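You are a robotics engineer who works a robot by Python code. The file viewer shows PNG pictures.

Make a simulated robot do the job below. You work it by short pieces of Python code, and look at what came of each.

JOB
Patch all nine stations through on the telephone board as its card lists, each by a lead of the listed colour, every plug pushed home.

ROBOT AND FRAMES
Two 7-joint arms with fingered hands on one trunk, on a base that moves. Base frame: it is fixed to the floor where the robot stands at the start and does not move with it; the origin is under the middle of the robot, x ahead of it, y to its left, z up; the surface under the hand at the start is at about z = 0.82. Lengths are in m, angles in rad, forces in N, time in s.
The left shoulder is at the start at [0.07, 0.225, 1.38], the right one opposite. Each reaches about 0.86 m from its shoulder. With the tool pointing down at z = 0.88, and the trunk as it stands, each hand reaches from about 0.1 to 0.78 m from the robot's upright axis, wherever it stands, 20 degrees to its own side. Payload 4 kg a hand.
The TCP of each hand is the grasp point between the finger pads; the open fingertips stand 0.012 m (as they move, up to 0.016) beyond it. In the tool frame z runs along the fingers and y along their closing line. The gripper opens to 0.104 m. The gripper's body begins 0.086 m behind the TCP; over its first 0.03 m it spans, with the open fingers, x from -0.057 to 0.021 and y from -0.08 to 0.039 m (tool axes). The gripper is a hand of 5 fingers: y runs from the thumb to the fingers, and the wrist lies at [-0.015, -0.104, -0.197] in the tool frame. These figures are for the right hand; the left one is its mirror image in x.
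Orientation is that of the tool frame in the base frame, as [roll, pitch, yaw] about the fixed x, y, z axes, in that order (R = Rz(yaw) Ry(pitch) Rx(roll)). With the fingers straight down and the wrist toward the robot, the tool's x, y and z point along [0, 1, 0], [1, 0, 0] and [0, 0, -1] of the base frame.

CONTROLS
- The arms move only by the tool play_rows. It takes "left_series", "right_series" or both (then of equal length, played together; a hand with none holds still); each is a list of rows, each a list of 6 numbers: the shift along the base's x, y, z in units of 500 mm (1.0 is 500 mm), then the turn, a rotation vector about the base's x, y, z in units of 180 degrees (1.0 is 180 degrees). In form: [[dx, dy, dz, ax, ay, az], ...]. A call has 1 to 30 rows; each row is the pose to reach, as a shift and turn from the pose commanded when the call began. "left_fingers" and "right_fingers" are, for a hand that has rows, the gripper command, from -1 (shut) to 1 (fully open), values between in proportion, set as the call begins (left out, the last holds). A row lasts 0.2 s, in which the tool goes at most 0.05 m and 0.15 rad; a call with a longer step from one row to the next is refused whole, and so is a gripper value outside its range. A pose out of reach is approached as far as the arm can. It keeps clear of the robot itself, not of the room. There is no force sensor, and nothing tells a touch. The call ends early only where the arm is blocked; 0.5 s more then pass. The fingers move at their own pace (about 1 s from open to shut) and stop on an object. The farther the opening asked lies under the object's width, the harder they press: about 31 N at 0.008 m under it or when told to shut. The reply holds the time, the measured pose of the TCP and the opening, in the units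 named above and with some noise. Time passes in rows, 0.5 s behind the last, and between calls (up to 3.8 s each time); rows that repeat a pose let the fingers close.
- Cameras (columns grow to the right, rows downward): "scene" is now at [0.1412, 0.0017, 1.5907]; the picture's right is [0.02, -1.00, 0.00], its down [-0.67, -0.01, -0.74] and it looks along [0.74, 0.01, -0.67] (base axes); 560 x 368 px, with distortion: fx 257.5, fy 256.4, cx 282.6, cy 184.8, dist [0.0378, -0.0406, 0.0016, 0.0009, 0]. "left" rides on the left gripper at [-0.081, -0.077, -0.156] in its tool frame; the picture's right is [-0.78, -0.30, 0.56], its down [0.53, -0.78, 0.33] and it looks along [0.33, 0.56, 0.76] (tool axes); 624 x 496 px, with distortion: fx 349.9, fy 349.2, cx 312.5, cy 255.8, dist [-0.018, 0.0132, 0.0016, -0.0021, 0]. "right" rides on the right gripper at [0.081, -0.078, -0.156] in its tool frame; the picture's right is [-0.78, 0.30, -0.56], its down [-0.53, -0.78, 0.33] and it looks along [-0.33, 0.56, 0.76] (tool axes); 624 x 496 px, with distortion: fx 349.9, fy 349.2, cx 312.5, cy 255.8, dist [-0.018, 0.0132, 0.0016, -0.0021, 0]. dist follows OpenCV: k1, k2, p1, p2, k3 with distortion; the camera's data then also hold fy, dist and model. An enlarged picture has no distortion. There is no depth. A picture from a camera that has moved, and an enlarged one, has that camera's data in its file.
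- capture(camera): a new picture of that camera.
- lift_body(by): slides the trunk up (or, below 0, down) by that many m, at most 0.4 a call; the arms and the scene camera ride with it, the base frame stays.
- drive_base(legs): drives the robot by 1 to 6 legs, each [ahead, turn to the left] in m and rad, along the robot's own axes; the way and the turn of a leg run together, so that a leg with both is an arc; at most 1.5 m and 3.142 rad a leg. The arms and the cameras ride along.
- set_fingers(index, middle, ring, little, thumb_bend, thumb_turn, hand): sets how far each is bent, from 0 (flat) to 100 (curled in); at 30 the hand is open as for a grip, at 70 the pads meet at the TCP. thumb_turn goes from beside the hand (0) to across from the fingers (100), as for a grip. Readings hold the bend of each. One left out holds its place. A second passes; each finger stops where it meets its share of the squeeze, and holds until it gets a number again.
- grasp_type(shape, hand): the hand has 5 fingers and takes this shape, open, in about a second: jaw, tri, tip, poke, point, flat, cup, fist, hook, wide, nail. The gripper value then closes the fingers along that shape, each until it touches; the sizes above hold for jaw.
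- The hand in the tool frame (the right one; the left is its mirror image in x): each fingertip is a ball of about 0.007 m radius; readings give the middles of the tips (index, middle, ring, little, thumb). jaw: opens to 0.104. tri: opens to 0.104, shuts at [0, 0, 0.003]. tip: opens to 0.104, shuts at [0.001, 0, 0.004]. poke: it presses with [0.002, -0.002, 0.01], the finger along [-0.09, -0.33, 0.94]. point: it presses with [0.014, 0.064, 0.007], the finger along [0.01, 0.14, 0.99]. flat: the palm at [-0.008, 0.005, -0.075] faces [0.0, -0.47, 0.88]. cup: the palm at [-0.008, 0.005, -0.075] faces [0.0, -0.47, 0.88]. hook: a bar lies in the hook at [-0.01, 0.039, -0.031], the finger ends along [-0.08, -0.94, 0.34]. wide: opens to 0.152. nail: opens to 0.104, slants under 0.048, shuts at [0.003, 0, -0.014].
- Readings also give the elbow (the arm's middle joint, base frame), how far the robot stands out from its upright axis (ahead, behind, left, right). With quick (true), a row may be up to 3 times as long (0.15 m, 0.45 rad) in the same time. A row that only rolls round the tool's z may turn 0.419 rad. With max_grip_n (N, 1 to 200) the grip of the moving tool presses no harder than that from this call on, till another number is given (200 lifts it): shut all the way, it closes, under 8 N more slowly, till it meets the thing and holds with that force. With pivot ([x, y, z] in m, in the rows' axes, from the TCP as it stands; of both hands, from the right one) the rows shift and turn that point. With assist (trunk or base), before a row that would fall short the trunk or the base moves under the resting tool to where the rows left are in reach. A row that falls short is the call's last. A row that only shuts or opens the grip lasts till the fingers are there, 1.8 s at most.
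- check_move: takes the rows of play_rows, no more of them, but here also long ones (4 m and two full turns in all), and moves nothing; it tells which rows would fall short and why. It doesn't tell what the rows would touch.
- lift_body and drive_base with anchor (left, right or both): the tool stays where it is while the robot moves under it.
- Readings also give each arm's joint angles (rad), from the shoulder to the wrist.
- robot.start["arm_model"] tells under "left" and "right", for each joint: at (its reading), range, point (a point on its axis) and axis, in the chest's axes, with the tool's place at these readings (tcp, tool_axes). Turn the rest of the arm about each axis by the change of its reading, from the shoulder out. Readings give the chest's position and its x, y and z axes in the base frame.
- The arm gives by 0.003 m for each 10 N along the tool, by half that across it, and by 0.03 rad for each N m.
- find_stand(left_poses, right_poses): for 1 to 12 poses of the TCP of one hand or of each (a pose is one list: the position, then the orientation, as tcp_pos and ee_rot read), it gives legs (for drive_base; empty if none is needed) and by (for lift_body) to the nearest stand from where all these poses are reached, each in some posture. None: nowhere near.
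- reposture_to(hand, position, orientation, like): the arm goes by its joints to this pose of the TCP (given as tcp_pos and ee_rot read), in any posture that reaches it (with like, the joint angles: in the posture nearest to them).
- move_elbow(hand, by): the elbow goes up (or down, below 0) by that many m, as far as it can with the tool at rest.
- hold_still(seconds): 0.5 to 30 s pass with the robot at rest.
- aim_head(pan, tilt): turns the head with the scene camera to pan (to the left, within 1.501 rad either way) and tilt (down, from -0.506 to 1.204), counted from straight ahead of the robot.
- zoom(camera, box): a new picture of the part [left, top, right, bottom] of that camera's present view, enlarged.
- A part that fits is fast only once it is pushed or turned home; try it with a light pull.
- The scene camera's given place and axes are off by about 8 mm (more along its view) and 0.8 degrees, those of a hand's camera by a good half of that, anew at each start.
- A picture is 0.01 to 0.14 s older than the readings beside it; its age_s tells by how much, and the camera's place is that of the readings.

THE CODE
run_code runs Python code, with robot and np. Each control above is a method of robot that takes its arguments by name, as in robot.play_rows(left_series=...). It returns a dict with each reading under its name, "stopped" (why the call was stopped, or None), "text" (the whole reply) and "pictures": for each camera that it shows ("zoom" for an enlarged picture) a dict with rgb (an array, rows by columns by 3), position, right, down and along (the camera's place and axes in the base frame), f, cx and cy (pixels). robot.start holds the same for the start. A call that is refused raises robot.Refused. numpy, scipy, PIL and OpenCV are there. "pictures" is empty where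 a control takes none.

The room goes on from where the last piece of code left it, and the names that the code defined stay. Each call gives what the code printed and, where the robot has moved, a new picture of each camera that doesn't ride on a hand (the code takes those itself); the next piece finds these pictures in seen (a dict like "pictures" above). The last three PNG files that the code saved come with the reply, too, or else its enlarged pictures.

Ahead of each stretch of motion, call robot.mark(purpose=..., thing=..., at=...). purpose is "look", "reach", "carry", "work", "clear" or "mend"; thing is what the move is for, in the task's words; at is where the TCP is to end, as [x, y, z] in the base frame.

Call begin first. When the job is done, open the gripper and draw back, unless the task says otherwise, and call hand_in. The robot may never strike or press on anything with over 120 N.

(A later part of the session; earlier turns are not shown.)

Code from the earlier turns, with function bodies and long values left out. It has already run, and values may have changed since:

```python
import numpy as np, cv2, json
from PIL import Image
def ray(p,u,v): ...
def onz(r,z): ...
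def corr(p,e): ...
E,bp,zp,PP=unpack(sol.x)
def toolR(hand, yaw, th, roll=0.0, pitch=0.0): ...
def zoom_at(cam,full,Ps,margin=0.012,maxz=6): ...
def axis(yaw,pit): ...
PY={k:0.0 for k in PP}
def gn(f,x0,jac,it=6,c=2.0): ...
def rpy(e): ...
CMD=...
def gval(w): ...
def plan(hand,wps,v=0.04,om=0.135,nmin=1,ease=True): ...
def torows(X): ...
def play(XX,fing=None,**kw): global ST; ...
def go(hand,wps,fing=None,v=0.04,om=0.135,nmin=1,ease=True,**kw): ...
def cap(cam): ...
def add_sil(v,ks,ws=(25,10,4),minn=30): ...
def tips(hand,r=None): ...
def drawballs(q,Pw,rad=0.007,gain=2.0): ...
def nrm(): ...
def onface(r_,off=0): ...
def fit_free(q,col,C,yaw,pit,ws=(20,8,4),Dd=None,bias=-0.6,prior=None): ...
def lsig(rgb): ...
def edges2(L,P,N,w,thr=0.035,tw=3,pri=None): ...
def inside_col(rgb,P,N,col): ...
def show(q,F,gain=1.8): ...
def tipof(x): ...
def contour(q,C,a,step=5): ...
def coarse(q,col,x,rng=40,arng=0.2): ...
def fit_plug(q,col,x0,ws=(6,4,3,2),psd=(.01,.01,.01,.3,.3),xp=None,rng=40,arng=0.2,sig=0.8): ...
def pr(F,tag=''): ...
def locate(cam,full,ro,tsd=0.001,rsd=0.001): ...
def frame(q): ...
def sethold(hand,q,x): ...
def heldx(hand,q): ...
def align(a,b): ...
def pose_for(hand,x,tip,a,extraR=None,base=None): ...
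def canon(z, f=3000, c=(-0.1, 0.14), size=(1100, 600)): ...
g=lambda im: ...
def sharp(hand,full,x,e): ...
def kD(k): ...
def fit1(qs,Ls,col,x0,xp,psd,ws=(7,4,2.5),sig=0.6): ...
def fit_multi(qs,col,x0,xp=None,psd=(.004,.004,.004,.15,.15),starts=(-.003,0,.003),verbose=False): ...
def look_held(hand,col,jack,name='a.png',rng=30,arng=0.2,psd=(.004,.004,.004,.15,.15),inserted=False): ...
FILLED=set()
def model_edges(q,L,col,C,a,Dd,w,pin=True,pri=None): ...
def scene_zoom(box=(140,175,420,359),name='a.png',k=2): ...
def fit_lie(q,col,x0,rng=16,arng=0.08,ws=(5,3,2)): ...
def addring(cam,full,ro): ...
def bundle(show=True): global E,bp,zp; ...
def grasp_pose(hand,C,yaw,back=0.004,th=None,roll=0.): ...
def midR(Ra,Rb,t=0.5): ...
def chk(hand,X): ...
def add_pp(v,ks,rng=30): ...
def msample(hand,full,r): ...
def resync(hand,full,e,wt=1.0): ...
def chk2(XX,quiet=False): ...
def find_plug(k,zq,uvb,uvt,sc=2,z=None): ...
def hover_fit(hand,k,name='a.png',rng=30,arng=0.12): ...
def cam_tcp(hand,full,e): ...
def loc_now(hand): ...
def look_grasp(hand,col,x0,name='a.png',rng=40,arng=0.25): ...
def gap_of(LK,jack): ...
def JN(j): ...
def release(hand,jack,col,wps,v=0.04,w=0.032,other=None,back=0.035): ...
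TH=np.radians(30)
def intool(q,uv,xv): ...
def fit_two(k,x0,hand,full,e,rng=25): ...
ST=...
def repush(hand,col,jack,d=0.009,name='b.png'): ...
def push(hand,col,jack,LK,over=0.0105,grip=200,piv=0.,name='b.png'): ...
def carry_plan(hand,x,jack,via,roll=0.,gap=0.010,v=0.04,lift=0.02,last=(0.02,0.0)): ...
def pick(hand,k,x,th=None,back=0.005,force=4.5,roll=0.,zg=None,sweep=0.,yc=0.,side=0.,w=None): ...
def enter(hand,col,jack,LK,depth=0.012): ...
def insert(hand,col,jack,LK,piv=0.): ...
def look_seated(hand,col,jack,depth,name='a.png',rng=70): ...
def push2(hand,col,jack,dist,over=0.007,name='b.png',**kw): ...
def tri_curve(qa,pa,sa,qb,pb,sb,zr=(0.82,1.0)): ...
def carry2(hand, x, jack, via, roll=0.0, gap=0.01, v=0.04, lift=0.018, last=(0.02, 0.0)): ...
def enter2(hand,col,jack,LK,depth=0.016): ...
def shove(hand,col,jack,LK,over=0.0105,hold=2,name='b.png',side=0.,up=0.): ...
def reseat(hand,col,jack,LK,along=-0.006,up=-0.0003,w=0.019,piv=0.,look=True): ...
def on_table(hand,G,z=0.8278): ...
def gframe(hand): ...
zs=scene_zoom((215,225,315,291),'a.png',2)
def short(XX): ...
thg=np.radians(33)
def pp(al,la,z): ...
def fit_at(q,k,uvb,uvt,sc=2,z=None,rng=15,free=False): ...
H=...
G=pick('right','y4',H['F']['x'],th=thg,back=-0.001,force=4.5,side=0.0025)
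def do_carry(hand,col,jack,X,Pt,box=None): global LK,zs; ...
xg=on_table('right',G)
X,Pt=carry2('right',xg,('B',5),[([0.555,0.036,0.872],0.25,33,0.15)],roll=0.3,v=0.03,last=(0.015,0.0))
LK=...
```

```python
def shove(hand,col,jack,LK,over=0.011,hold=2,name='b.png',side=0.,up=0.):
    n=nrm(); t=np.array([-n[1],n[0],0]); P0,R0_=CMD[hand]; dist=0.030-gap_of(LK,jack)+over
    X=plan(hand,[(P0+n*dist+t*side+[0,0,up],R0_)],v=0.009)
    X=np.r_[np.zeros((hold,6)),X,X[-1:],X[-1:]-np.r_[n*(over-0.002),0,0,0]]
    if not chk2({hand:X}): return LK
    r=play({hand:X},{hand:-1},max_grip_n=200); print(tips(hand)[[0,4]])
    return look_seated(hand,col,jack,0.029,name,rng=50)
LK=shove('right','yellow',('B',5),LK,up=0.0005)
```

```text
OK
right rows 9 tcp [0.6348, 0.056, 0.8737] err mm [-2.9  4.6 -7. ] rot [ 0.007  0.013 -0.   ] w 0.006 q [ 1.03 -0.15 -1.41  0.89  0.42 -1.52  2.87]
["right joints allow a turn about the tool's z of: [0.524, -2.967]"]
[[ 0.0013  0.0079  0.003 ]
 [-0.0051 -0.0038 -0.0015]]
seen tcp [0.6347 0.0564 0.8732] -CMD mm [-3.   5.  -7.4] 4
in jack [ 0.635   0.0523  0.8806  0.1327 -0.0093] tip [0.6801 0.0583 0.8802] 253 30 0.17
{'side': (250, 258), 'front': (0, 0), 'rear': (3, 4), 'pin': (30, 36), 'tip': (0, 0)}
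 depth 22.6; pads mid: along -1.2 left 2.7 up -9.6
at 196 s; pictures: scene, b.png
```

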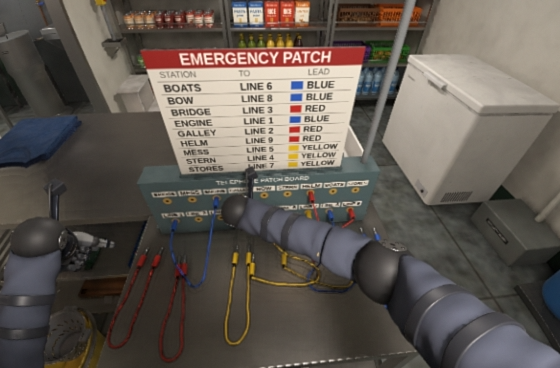

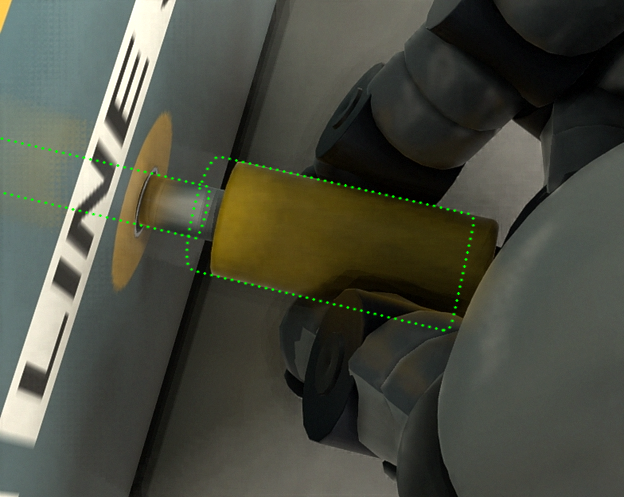

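```python
n,c,u=gframe('right')
robot.mark(purpose='mend',thing='yellow plug in LINE 5',at=(CMD['right'][0]-n*0.0125).tolist())
d=-n*0.013+u*0.0018
play({'right':np.array([np.r_[d*0.3,0,0,0],np.r_[d,0,0,0]])},{'right':gval(0.019)})
LK=look_seated('right','yellow',('B',5),0.0195,rng=50); print(' across %.1f out %.1f'%(LK['padd']@c*1e3,LK['padd']@u*1e3)); print(tips('right')[[0,4]])
```

```text
right rows 2 tcp [0.6266, 0.0493, 0.8823] err mm [ 1.8 -0.2 -0.1] rot [ 0.005  0.    -0.   ] w 0.0169 q [ 1.02 -0.11 -1.41  1.    0.41 -1.57  2.89]
["right joints allow a turn about the tool's z of: [0.524, -3.142]"]
seen tcp [0.625  0.0506 0.8819] -CMD mm [ 0.2  1.1 -0.5] 4
in jack [0.6319 0.0522 0.8808 0.1249 0.0176] tip [0.6771 0.0579 0.8816] 455 53 0.2
{'side': (314, 329), 'front': (101, 107), 'rear': (40, 51), 'pin': (53, 76), 'tip': (0, 0)}
 depth 19.5; pads mid: along -7.9 left 0.6 up -2.4
 across 0.2 out -2.4
[[ 0.0014  0.0127  0.0042]
 [-0.0069 -0.0132  0.0012]]
at 197 s; pictures: scene, a.png
```

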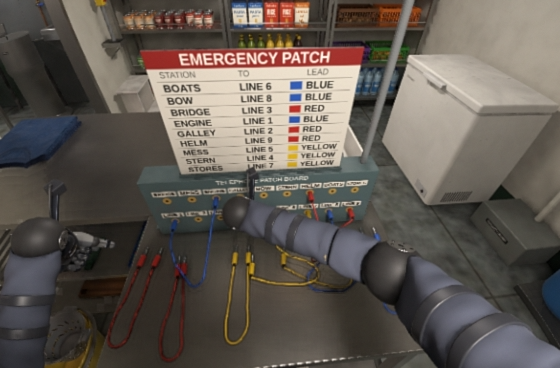

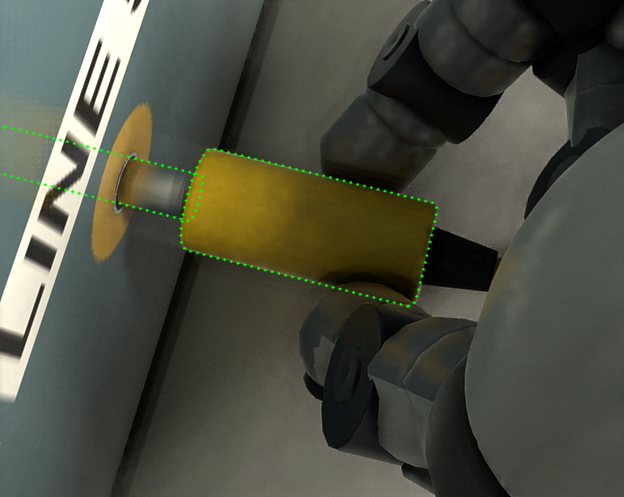

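```python
r=robot.capture(camera='right'); print(r['text'][:2500]); print([k for k in r])
print(ST['text'][:2500])
```

```text
taken
['stopped', 'text', 'taken', 'pictures']
time_s: 197.3
left_tcp_pos: [0.5018, 0.4398, 0.9398]
left_ee_rot: [-2.743, 0.487, -2.952]
left_grip_width: 0.0323
left_shape: tip
left_bend: [56.0, 93.0, 95.0, 96.0, 58.0, 100.0]
left_fingertips: [[0.0005, 0.0245, 0.0041], [0.0093, -0.0037, -0.0469], [0.0246, -0.0075, -0.057], [0.0361, -0.0094, -0.0608], [0.0003, -0.0254, 0.0033]]
left_joint angles: [0.077, 0.475, 0.234, 1.943, 0.19, -1.634, 1.7]
left_elbow: [0.1114, 0.3838, 0.9934]
right_tcp_pos: [0.6266, 0.0493, 0.8823]
right_ee_rot: [-2.787, -0.528, -0.118]
right_grip_width: 0.0169
right_shape: tip
right_bend: [65.0, 100.0, 100.0, 100.0, 62.0, 100.0]
right_fingertips: [[0.0014, 0.0127, 0.0042], [-0.0077, -0.0023, -0.0593], [-0.0264, -0.0059, -0.0662], [-0.0366, -0.0051, -0.0706], [-0.0069, -0.0132, 0.0012]]
right_joint angles: [1.021, -0.108, -1.407, 0.995, 0.41, -1.569, 2.894]
right_elbow: [0.3498, -0.17, 1.1129]
right joints allow a turn about the tool's z of: [0.524, -3.142]
trunk travel left (down, up): [-0.775, 0.165]
robot x, y, heading: [0.0013, 0.0037, 0.002]
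stands out: [0.639, 0.27, 0.506, 0.308]
chest position: [0.0007, -0.0008, 1.2804]
chest axes: [[1.0, -0.0005, 0.0004], [0.0005, 1.0, -0.0001], [-0.0004, 0.0001, 1.0]]
head pan, tilt: [0.017, 0.74]
at 197 s; pictures: none, as the robot has not moved
```

```python
d=n*0.000+u*0.0005
play({'right':np.array([np.r_[d,0,0,0],np.r_[d,0,0,0]])},{'right':gval(0.027)})
LK=look_seated('right','yellow',('B',5),0.0195,rng=50); print(' across %.1f out %.1f'%(LK['padd']@c*1e3,LK['padd']@u*1e3)); print(tips('right')[[0,4]],ST['right_bend'])
```

```text
right rows 2 tcp [0.6274, 0.049, 0.8814] err mm [ 2.6 -0.3 -1.5] rot [ 0.004  0.003 -0.   ] w 0.0271 q [ 1.02 -0.1  -1.41  1.    0.41 -1.57  2.89]
["right joints allow a turn about the tool's z of: [0.524, -3.142]"]
seen tcp [0.6253 0.0497 0.8818] -CMD mm [ 0.5  0.4 -1.1] 4
in jack [0.6317 0.0525 0.8809 0.1177 0.0289] tip [0.6769 0.0578 0.8823] 479 51 0.23
{'side': (336, 354), 'front': (100, 108), 'rear': (43, 51), 'pin': (51, 73), 'tip': (0, 0)}
 depth 19.4; pads mid: along -5.5 left -1.0 up -2.4
 across 1.7 out -2.0
[[-0.001   0.021   0.0041]
 [-0.0007 -0.0212  0.003 ]] [58.0, 94.0, 95.0, 97.0, 60.0, 100.0]
at 198 s; pictures: scene, a.png
```

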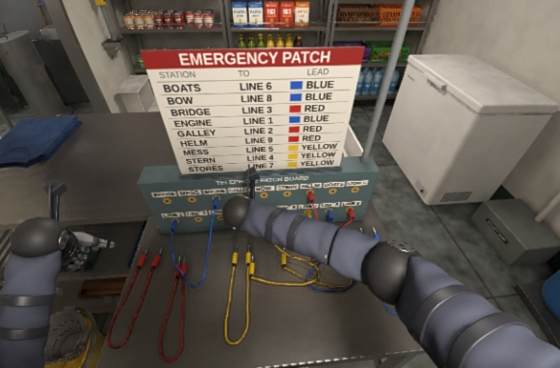

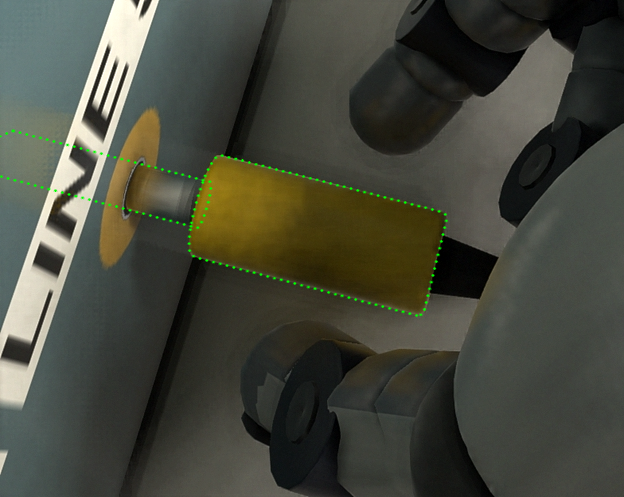

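```python
LK=shove('right','yellow',('B',5),LK,up=0.001,side=0.0005)
```

```text
OK
right rows 8 tcp [0.6372, 0.0513, 0.8813] err mm [-0.1  0.1 -2.6] rot [ 0.003  0.005 -0.001] w 0.0065 q [ 1.04 -0.13 -1.42  0.92  0.44 -1.54  2.88]
["right joints allow a turn about the tool's z of: [0.524, -3.142]"]
[[ 0.0005  0.0103  0.0038]
 [-0.0009 -0.0103  0.0016]]
code4:22: RuntimeWarning: invalid value encountered in scalar divide
  hc=((wv*xs).sum()/wv.sum(),(wv*ys).sum()/wv.sum())
seen tcp [0.6369 0.052  0.8818] -CMD mm [-0.4  0.9 -2. ] 4
in jack [0.6423 0.0535 0.8803 0.1214 0.0041] tip [0.6875 0.059  0.8805] 310 0 0.59
{'side': (186, 258), 'front': (89, 101), 'rear': (35, 37), 'pin': (0, 0), 'tip': (0, 0)}
 depth 30.0; pads mid: along -4.2 left -0.2 up -0.8
at 201 s; pictures: scene, b.png
```

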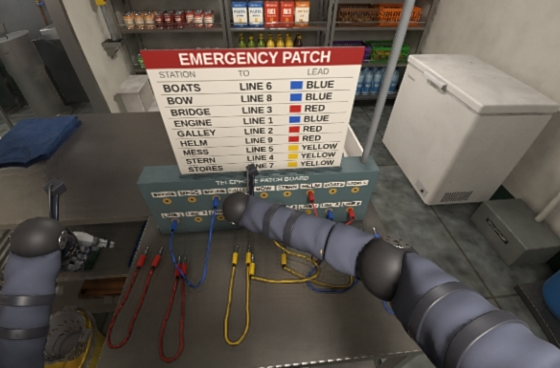

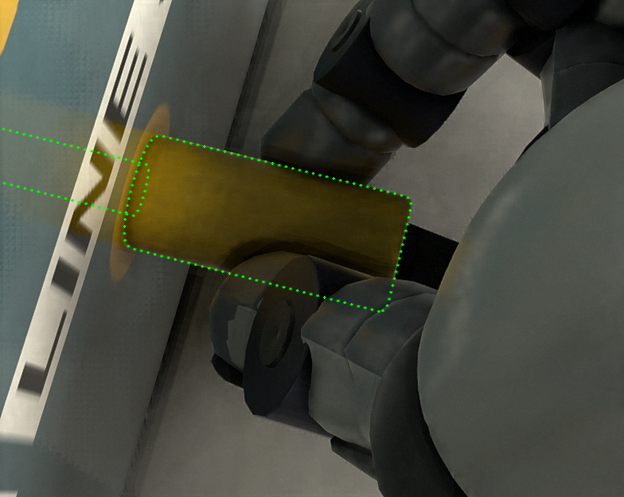

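```python
zs=scene_zoom((130,230,230,296),'a.png',2)
```

```text
at 201 s; pictures: a.png
```

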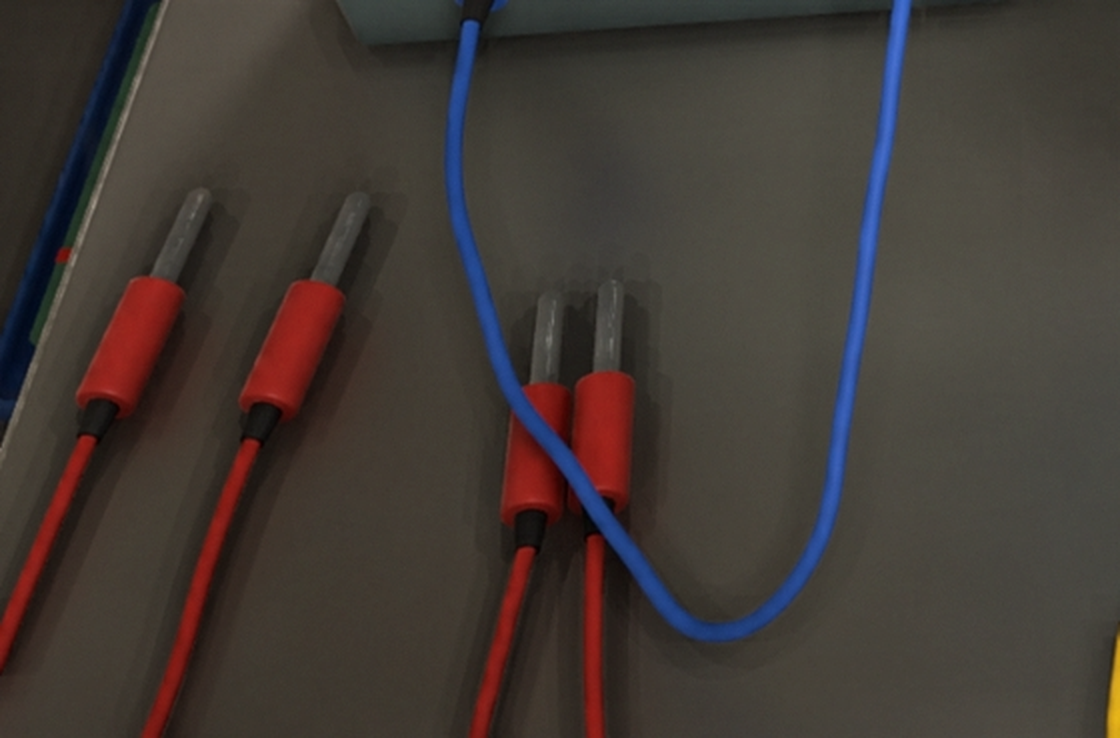

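```python
find_plug('r3',zs,(538,450),(552,293)); find_plug('r4',zs,(603,440),(612,280)); find_plug('r2',zs,(293,350),(360,193)); find_plug('r1',zs,(130,345),(202,188))
yw=(PY['r3']+PY['r4'])/2; a=axis(yw,0); C=(PP['r3']+PP['r4'])/2
Pg,Rg=grasp_pose('left',C,yw,back=0.028); Ph=Pg-a*0.03+[0,0,0.022]; R0=CMD['left'][1]
XL=plan('left',[([0.45,0.35,0.91],midR(R0,Rg,0.6)),(Ph+[-0.004,0.005,0.02],Rg),(Ph,Rg)],v=0.035); XL=np.r_[np.zeros((4,6)),XL]; print(Ph,len(XL))
P0,R0=CMD['right']; Rp=toolR('right',0.1,TH,0.35)
X=plan('right',[(P0-R0[:,2]*0.035,R0),([0.55,0.02,0.93],R0),([0.48,-0.10,0.94],Rp),([0.47,-0.30,0.94],Rp)],v=0.045); X=np.r_[np.zeros((1,6)),X]
if chk2({'right':X,'left':XL}):
    FILLED.add(('B',5))
    robot.mark(purpose='reach',thing='red pair of plugs for LINE 3 and BRIDGE',at=Pg.tolist())
    r=play({'right':X,'left':XL},{'right':gval(0.03),'left':gval(0.002)})
    H4=hover_fit('left','r4',name='a.png'); H3=hover_fit('left','r3',name='c.png')
    Image.fromarray(H3['full']['rgb']).resize((1248,992)).save('b.png'); print(tips('left')[[0,4]])
```

```text
r3 [ 0.5006  0.2847  0.8274  0.214  -0.    ] {'side': (19, 26), 'front': (10, 10), 'rear': (5, 5), 'pin': (28, 28), 'tip': (6, 6)}
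r4 [ 0.5039  0.2699  0.8274  0.224  -0.    ] {'side': (32, 33), 'front': (13, 13), 'rear': (2, 2), 'pin': (27, 27), 'tip': (6, 6)}
r2 [ 0.5281  0.3543  0.8274 -0.0335 -0.    ] {'side': (43, 43), 'front': (11, 12), 'rear': (4, 4), 'pin': (30, 30), 'tip': (3, 4)}
r1 [ 0.5285  0.3951  0.8274 -0.0104 -0.    ] {'side': (43, 44), 'front': (11, 12), 'rear': (3, 4), 'pin': (29, 29), 'tip': (5, 6)}
[0.4436 0.2653 0.8545] 12
OK
right rows 13 tcp [0.4708, -0.3006, 0.9386] err mm [ 0.8 -0.6 -1.4] rot [-0.     0.001  0.002] w 0.0285 q [ 0.75  1.16 -1.19  2.2   0.55 -1.47  2.8 ]
left rows 13 tcp [0.4453, 0.2643, 0.8536] err mm [ 1.7 -1.  -0.9] rot [-0.002  0.004  0.002] w 0.0002 q [-0.01  0.16 -0.4   1.92 -0.69 -1.82  2.19]
["left joints allow a turn about the tool's z of: [3.316, -0.873]", "right joints allow a turn about the tool's z of: [0.873, -1.92]"]
rings [] e [0. 0. 0. 0. 0. 0.] res 0.0
lying [ 0.5022  0.2714  0.8274  0.227  -0.    ] {'side': (105, 106), 'front': (9, 22), 'rear': (3, 11), 'pin': (95, 95), 'tip': (17, 17)} moved [-0.0017  0.0015 -0.      0.003  -0.    ]
free [ 0.5024  0.2713  0.8276  0.2319 -0.0156] tip [0.5467 0.2818 0.8269] 145 111 0.17
true-CMD mm [-0.2  1.5 -1.6]
rings [] e [0. 0. 0. 0. 0. 0.] res 0.0
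lying [ 0.4988  0.2861  0.8274  0.2147 -0.    ] {'side': (85, 97), 'front': (5, 28), 'rear': (0, 6), 'pin': (95, 95), 'tip': (17, 17)} moved [-0.0018  0.0014 -0.      0.0007 -0.    ]
free [ 0.4991  0.2862  0.8272  0.2198 -0.013 ] tip [0.5435 0.2962 0.8266] 123 111 0.16
true-CMD mm [ 0.2 -0.2  0.1]
[[-0.0058 -0.0163 -0.0065]
 [ 0.0056  0.0117 -0.0048]]
at 205 s; pictures: scene, a.png, c.png, b.png
```

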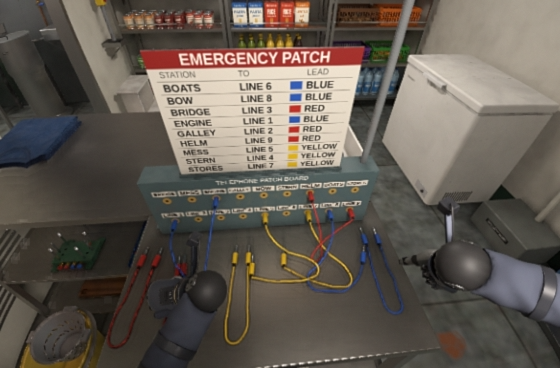

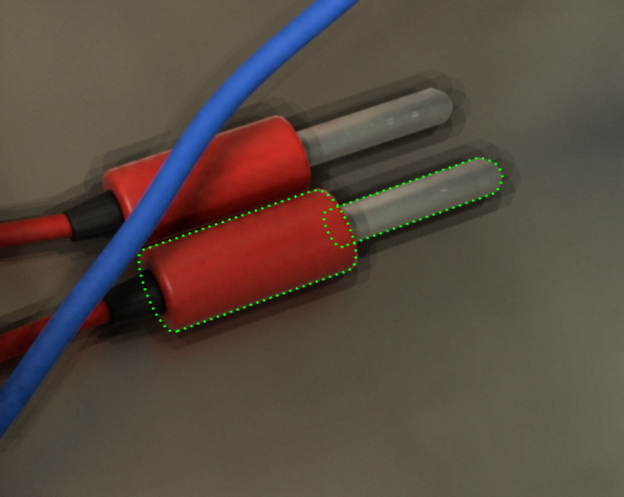

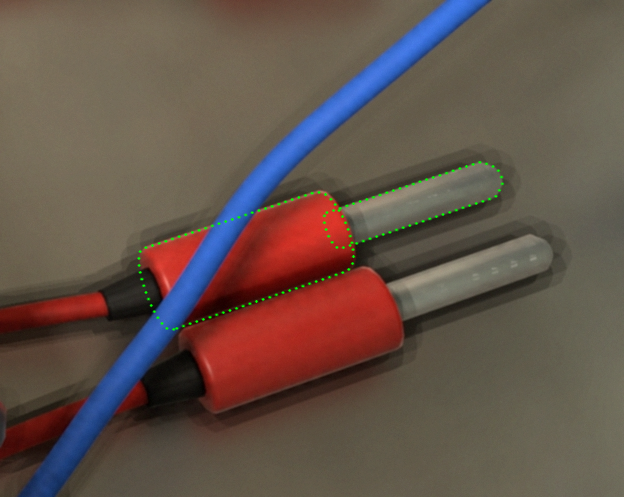

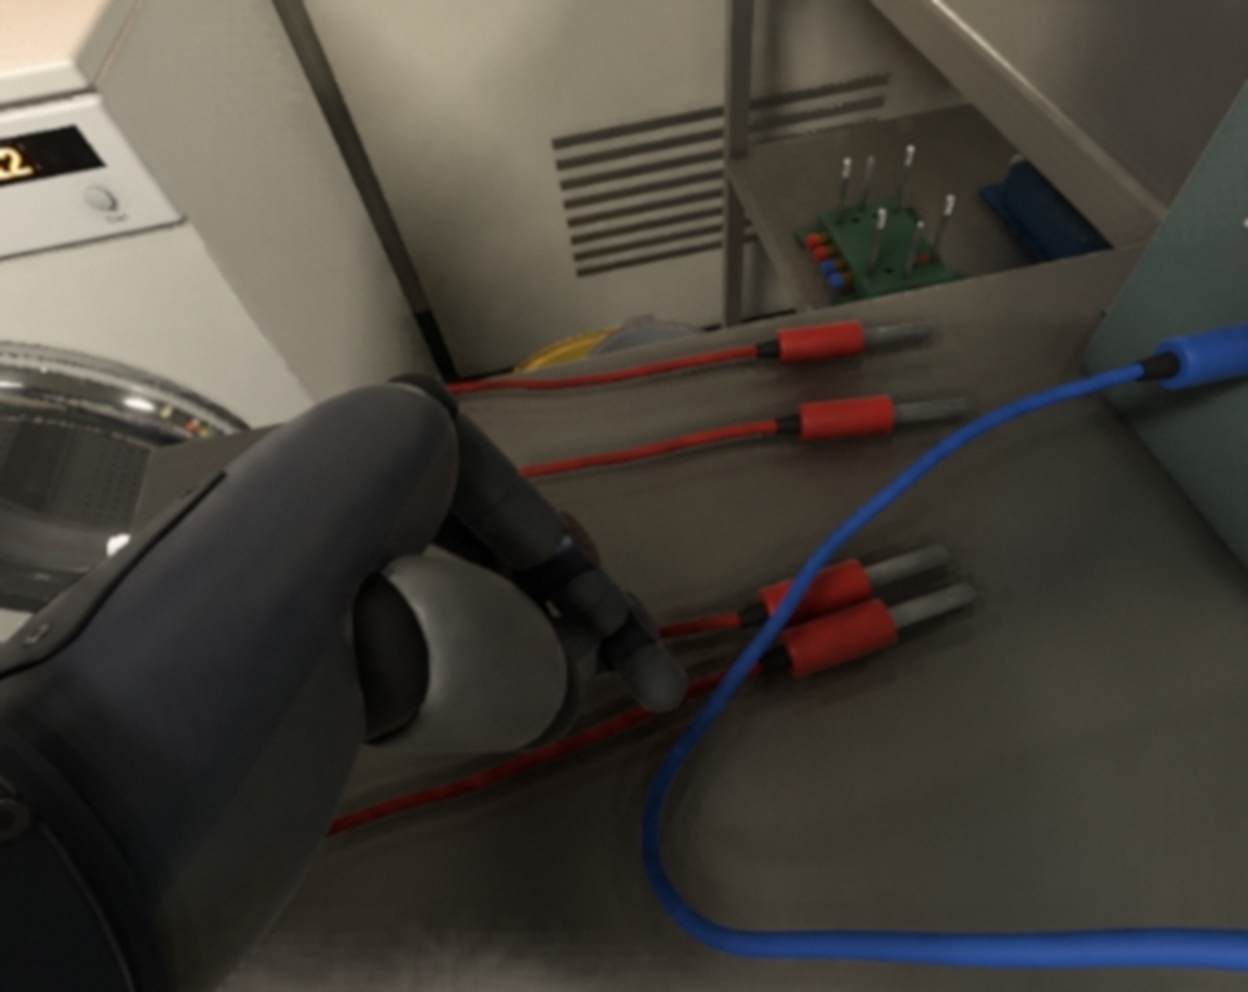

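```python
x3=H3['F']['x']; x4=H4['F']['x']; PP['r3']=x3[:2]; PP['r4']=x4[:2]; PY['r3']=x3[3]; PY['r4']=x4[3]
a=axis(x3[3],0); l=np.array([-a[1],a[0],0])
q=corr(H3['full'],E['left'])
for z in (0.824,0.827):
    P=np.array([onz(ray(q,u/2,v/2),z) for u,v in [(740,620),(700,626),(668,631),(758,664),(700,690),(620,722)]])-x3[:3]; print(np.c_[P@a,P@l].round(4).tolist())
Rg=toolR('left',x3[3],TH)
def idx_pose(al,la,z,w):   # TCP for the index ball at (along, left) of r3
    tip=np.array([0,0.0075+w/2,0.0038]); P=x3[:3]+a*al+l*la-Rg@tip; P[2]=z; return P
P1=idx_pose(-0.045,0.0,0.842,0.03); P2=idx_pose(-0.030,0.0,0.841,0.03)
X=plan('left',[(P1,Rg),(P2,Rg)],v=0.012); X=np.r_[np.zeros((1,6)),X]
if chk2({'left':X}):
    r=play({'left':X},{'left':gval(0.03)}); print(tips('left')[[0,4]])
    H3=hover_fit('left','r3',name='a.png'); Image.fromarray(H3['full']['rgb']).resize((1248,992)).save('b.png')
```

```text
[[-0.0234, 0.0015], [-0.0359, 0.0038], [-0.0459, 0.0056], [-0.0238, -0.0137], [-0.0431, -0.0155], [-0.0685, -0.0169]]
[[-0.024, 0.0003], [-0.0363, 0.0025], [-0.0462, 0.0043], [-0.0244, -0.0147], [-0.0434, -0.0165], [-0.0685, -0.0179]]
OK
left rows 6 tcp [0.473, 0.2557, 0.8419] err mm [ 0.6 -1.6  0.9] rot [-0.002  0.004  0.004] w 0.0302 q [ 0.06  0.11 -0.4   1.79 -0.69 -1.78  2.21]
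["left joints allow a turn about the tool's z of: [3.316, -0.873]"]
[[ 0.      0.0226  0.004 ]
 [-0.0006 -0.0227  0.0025]]
rings [] e [0. 0. 0. 0. 0. 0.] res 0.0
lying [ 0.5014  0.2869  0.8274  0.2073 -0.    ] {'side': (98, 104), 'front': (14, 15), 'rear': (2, 5), 'pin': (76, 93), 'tip': (17, 17)} moved [ 0.0026  0.0009 -0.     -0.0074 -0.    ]
free [ 0.5011  0.286   0.829   0.2141 -0.0126] tip [0.5456 0.2957 0.8284] 119 101 0.33
true-CMD mm [ 1.  -0.7  1.3]
at 207 s; pictures: scene, a.png, b.png
```

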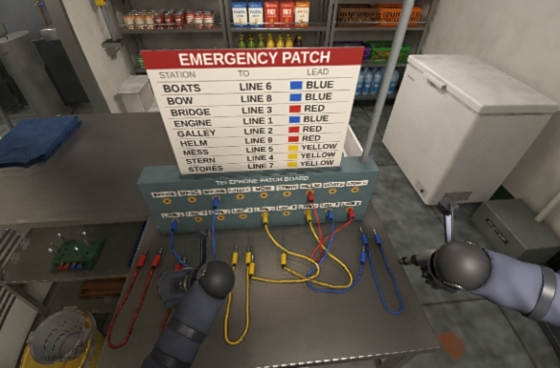

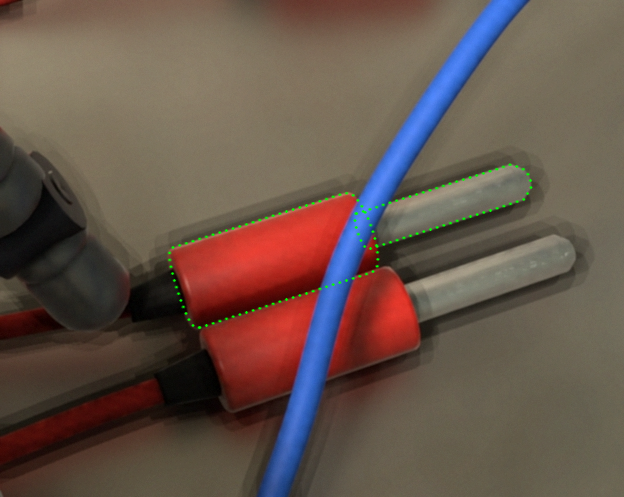

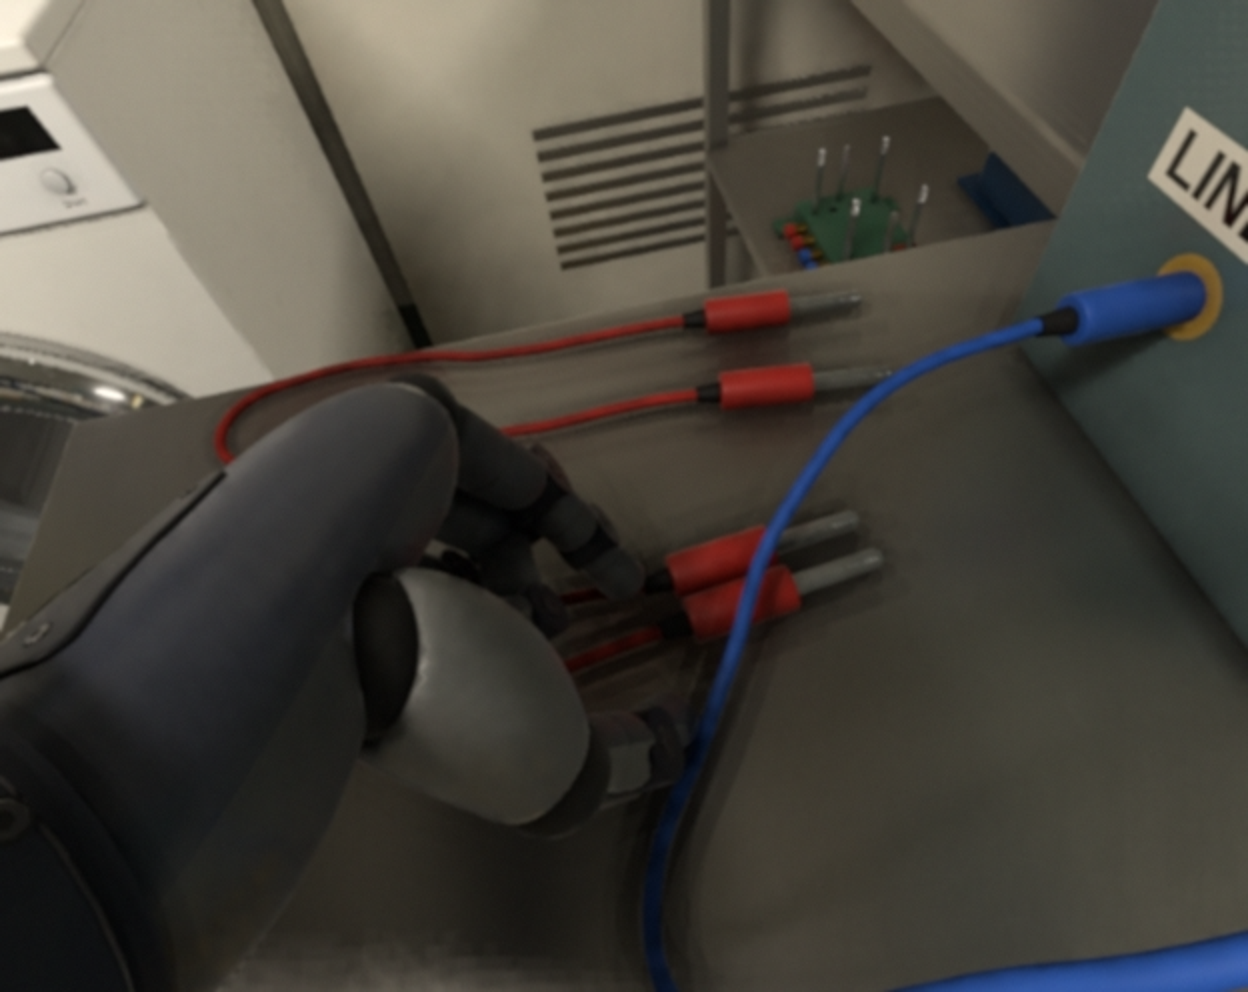

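```python
P0,R0=CMD['left']; P1=P0.copy(); P1[2]=0.8338
P2=P1+l*0.021+a*0.002
X=plan('left',[(P1,R0),(P1+l*0.003,R0),(P2,R0)],v=0.007)
if chk2({'left':X}):
    robot.mark(purpose='reach',thing='red plug for LINE 3 (part it from its neighbour)',at=P2.tolist())
    r=play({'left':X},{'left':gval(0.035)}); print(tips('left')[[0,4]])
    full=cap('left'); z=zoom_at('left',full,[[0.45,0.27,0.827],[0.56,0.32,0.827],[0.54,0.26,0.827]],0.012); Image.fromarray(z['rgb']).resize((1248,992)).save('b.png'); qz=corr(z,E['left'])
```

```text
OK
left rows 6 tcp [0.4721, 0.2765, 0.8329] err mm [ 1.2 -1.1 -0.9] rot [-0.002  0.002  0.006] w 0.036 q [ 0.04  0.16 -0.38  1.8  -0.65 -1.74  2.22]
["left joints allow a turn about the tool's z of: [3.316, -1.047]"]
[[-0.0001  0.0236  0.0041]
 [ 0.0002 -0.0258  0.0027]]
at 209 s; pictures: scene, b.png
```

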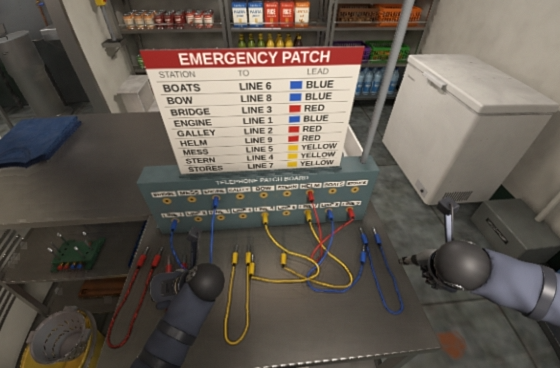

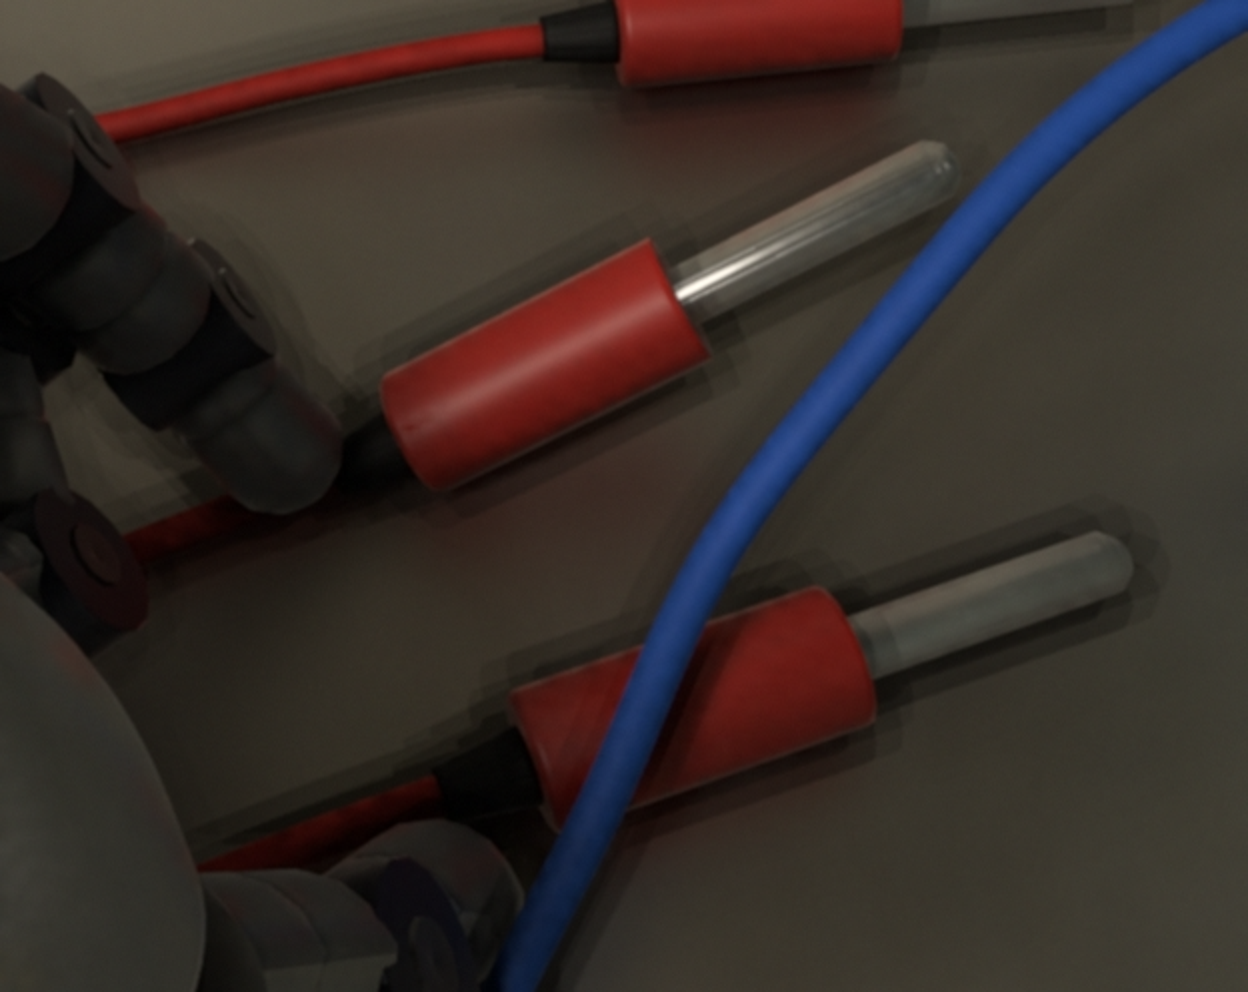

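```python
F4=fit_at(qz,'r4',(695,708),(1130,562))
Pg,Rg=grasp_pose('left',PP['r4'],PY['r4'],back=0.005); P0,R0=CMD['left']; a=axis(PY['r4'],0); l=np.array([-a[1],a[0],0])
X=plan('left',[(P0+[0,0,0.011]-l*0.002,R0),(Pg-a*0.012+[0,0,0.013]-l*0.002,Rg)],v=0.008)
if chk2({'left':X}):
    robot.mark(purpose='reach',thing='red plug for LINE 3',at=Pg.tolist())
    r=play({'left':X})
    H=hover_fit('left','r4',name='a.png'); Image.fromarray(H['full']['rgb']).resize((1248,992)).save('b.png')
```

```text
r4 [ 0.5036  0.2699  0.8274  0.2253 -0.    ] {'side': (79, 80), 'front': (14, 27), 'rear': (5, 5), 'pin': (85, 85), 'tip': (14, 14)}
OK
left rows 5 tcp [0.4867, 0.2637, 0.8442] err mm [ 1.2 -1.  -1.3] rot [-0.002  0.006  0.002] w 0.0361 q [ 0.1   0.12 -0.39  1.77 -0.67 -1.78  2.2 ]
["left joints allow a turn about the tool's z of: [3.316, -0.873]"]
rings [] e [0. 0. 0. 0. 0. 0.] res 0.0
lying [0.5049 0.2716 0.8274 0.2231 0.    ] {'side': (102, 102), 'front': (13, 19), 'rear': (3, 5), 'pin': (99, 99), 'tip': (17, 17)} moved [ 0.0013  0.0017  0.     -0.0022  0.    ]
free [ 0.5046  0.271   0.8286  0.2234 -0.0011] tip [0.549  0.2811 0.8286] 126 116 0.08
true-CMD mm [ 0.5 -0.   0.1]
at 211 s; pictures: scene, a.png, b.png
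```

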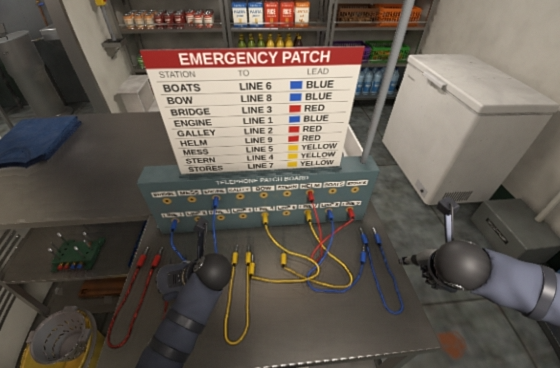

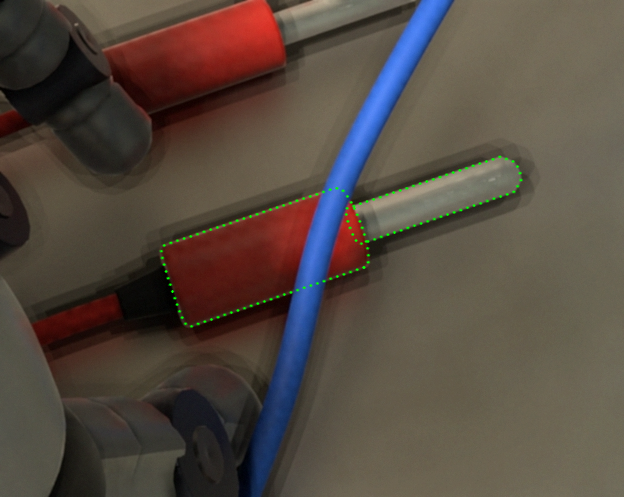

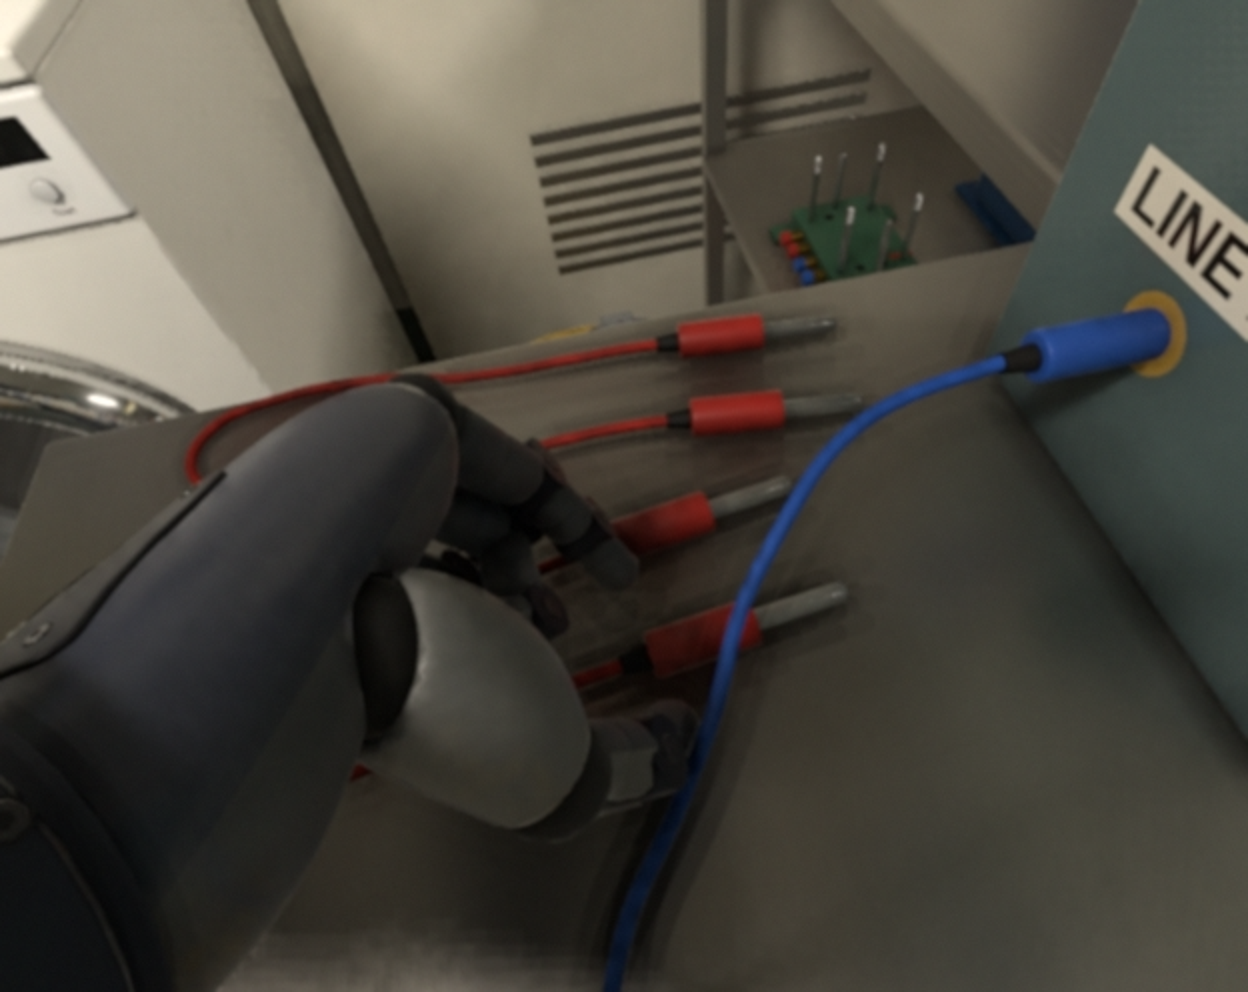

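```python
G=pick('left','r4',H['F']['x'],th=np.radians(35),back=0.005,force=4.5,side=-0.001,w=0.022)
Image.fromarray(G['full']['rgb']).resize((1248,992)).save('b.png')
```

```text
left rows 3 tcp [0.4965, 0.2678, 0.8316] err mm [-1.5 -2.2 -0.9] rot [-0.001  0.001 -0.004] w 0.0202 q [ 0.08  0.13 -0.39  1.71 -0.7  -1.66  2.3 ]
["left joints allow a turn about the tool's z of: [3.491, -0.873]"]
left rows 3 tcp [0.4973, 0.2674, 0.833] err mm [-0.7 -2.6  0.5] rot [-0.003  0.    -0.005] w 0.0049 q [ 0.08  0.13 -0.39  1.72 -0.7  -1.66  2.3 ]
["left joints allow a turn about the tool's z of: [3.491, -0.873]"]
[[-0.0025  0.01    0.0052]
 [-0.001  -0.0131  0.0026]] 212.9
seen tcp [0.4972 0.2687 0.8331] -CMD mm [-0.8 -1.4  0.6] 0
grasp [ 0.5039  0.27    0.8283  0.1875 -0.004 ] tip [0.5486 0.2784 0.8281] 220 323 0.16
 k 1.006 {'side': (161, 173), 'front': (50, 79), 'rear': (9, 9), 'pin': (294, 294), 'tip': (29, 29)} moved [-0.001  -0.0016  0.0009 -0.0356 -0.004 ]
 pads mid: along -3.2 above axis 2.6 mm
at 213 s; pictures: scene, a.png, b.png
```

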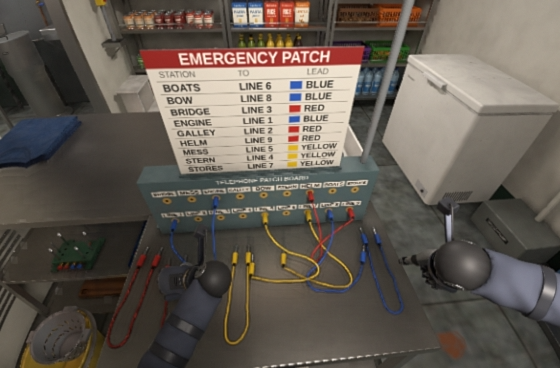

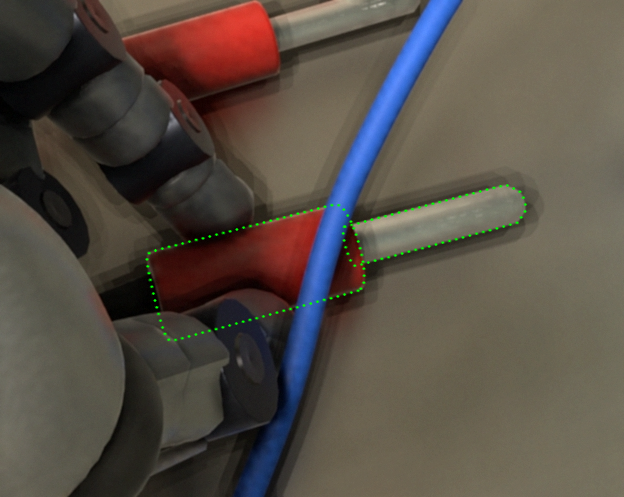

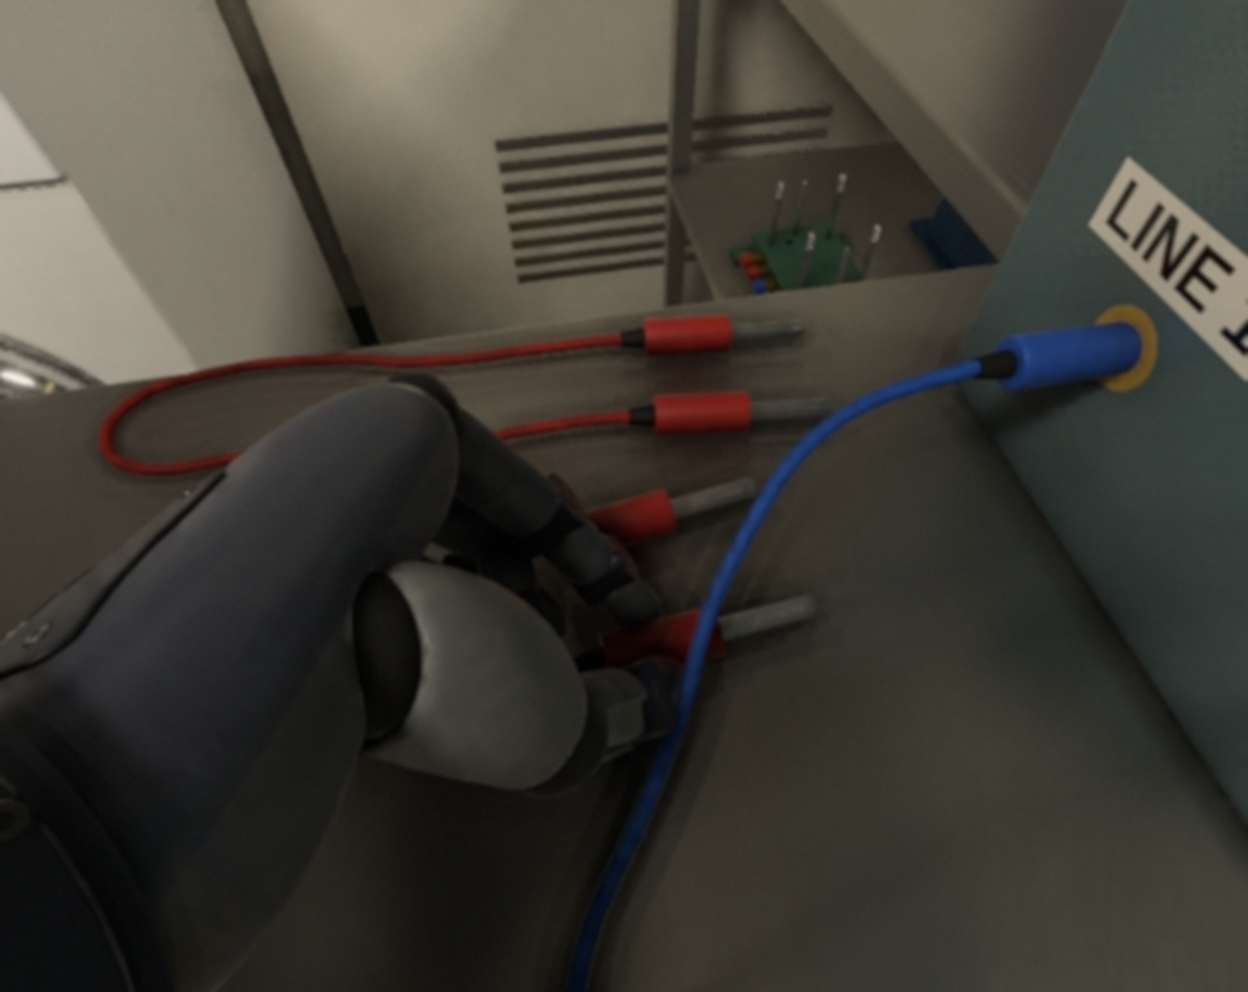

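```python
xg=on_table('left',G)
X,Pt=carry2('left',xg,('B',3),[([0.485,0.264,0.841],0.2,35,0),([0.44,0.24,0.842],0.05,35,0),([0.428,0.19,0.846],-0.2,35,0),([0.44,0.135,0.865],-0.2,35,0),([0.50,0.125,0.888],0.0,35,0),([0.55,0.155,0.889],0.1,35,0)],roll=0.0,v=0.03,lift=0,last=(0.008,0.001))
do_carry('left','red',('B',3),X,Pt,box=(110,170,330,315))
```

```text
14 [0.5826 0.1814 0.8851]
OK
left rows 14 tcp [0.5816, 0.1789, 0.884] err mm [-1.  -2.5 -1.1] rot [ 0.001  0.002 -0.002] w 0.005 q [ 0.39  0.01 -0.55  1.48 -0.66 -1.77  2.28]
["left joints allow a turn about the tool's z of: [3.491, -0.698]"]
rings ['T1', 'T2', 'B3', 'B4'] e [ 0.0007  0.0012 -0.0006  0.0012  0.0006 -0.0016] res 0.7
held [0.5886 0.1802 0.8769 0.0799 0.0108] tip [0.634  0.1838 0.8774] 180 251 0.82
 k 0.989 {'side': (48, 221), 'front': (102, 109), 'rear': (30, 37), 'pin': (227, 266), 'tip': (24, 24)} change in hand [-0.0004  0.0003 -0.0021 -0.0288  0.0132]
 tip-jack mm: along -10.1 left -2.0 up -2.9 | yaw err -0.025 pitch 0.011
at 218 s; pictures: scene, a.png, b.png, c.png
```

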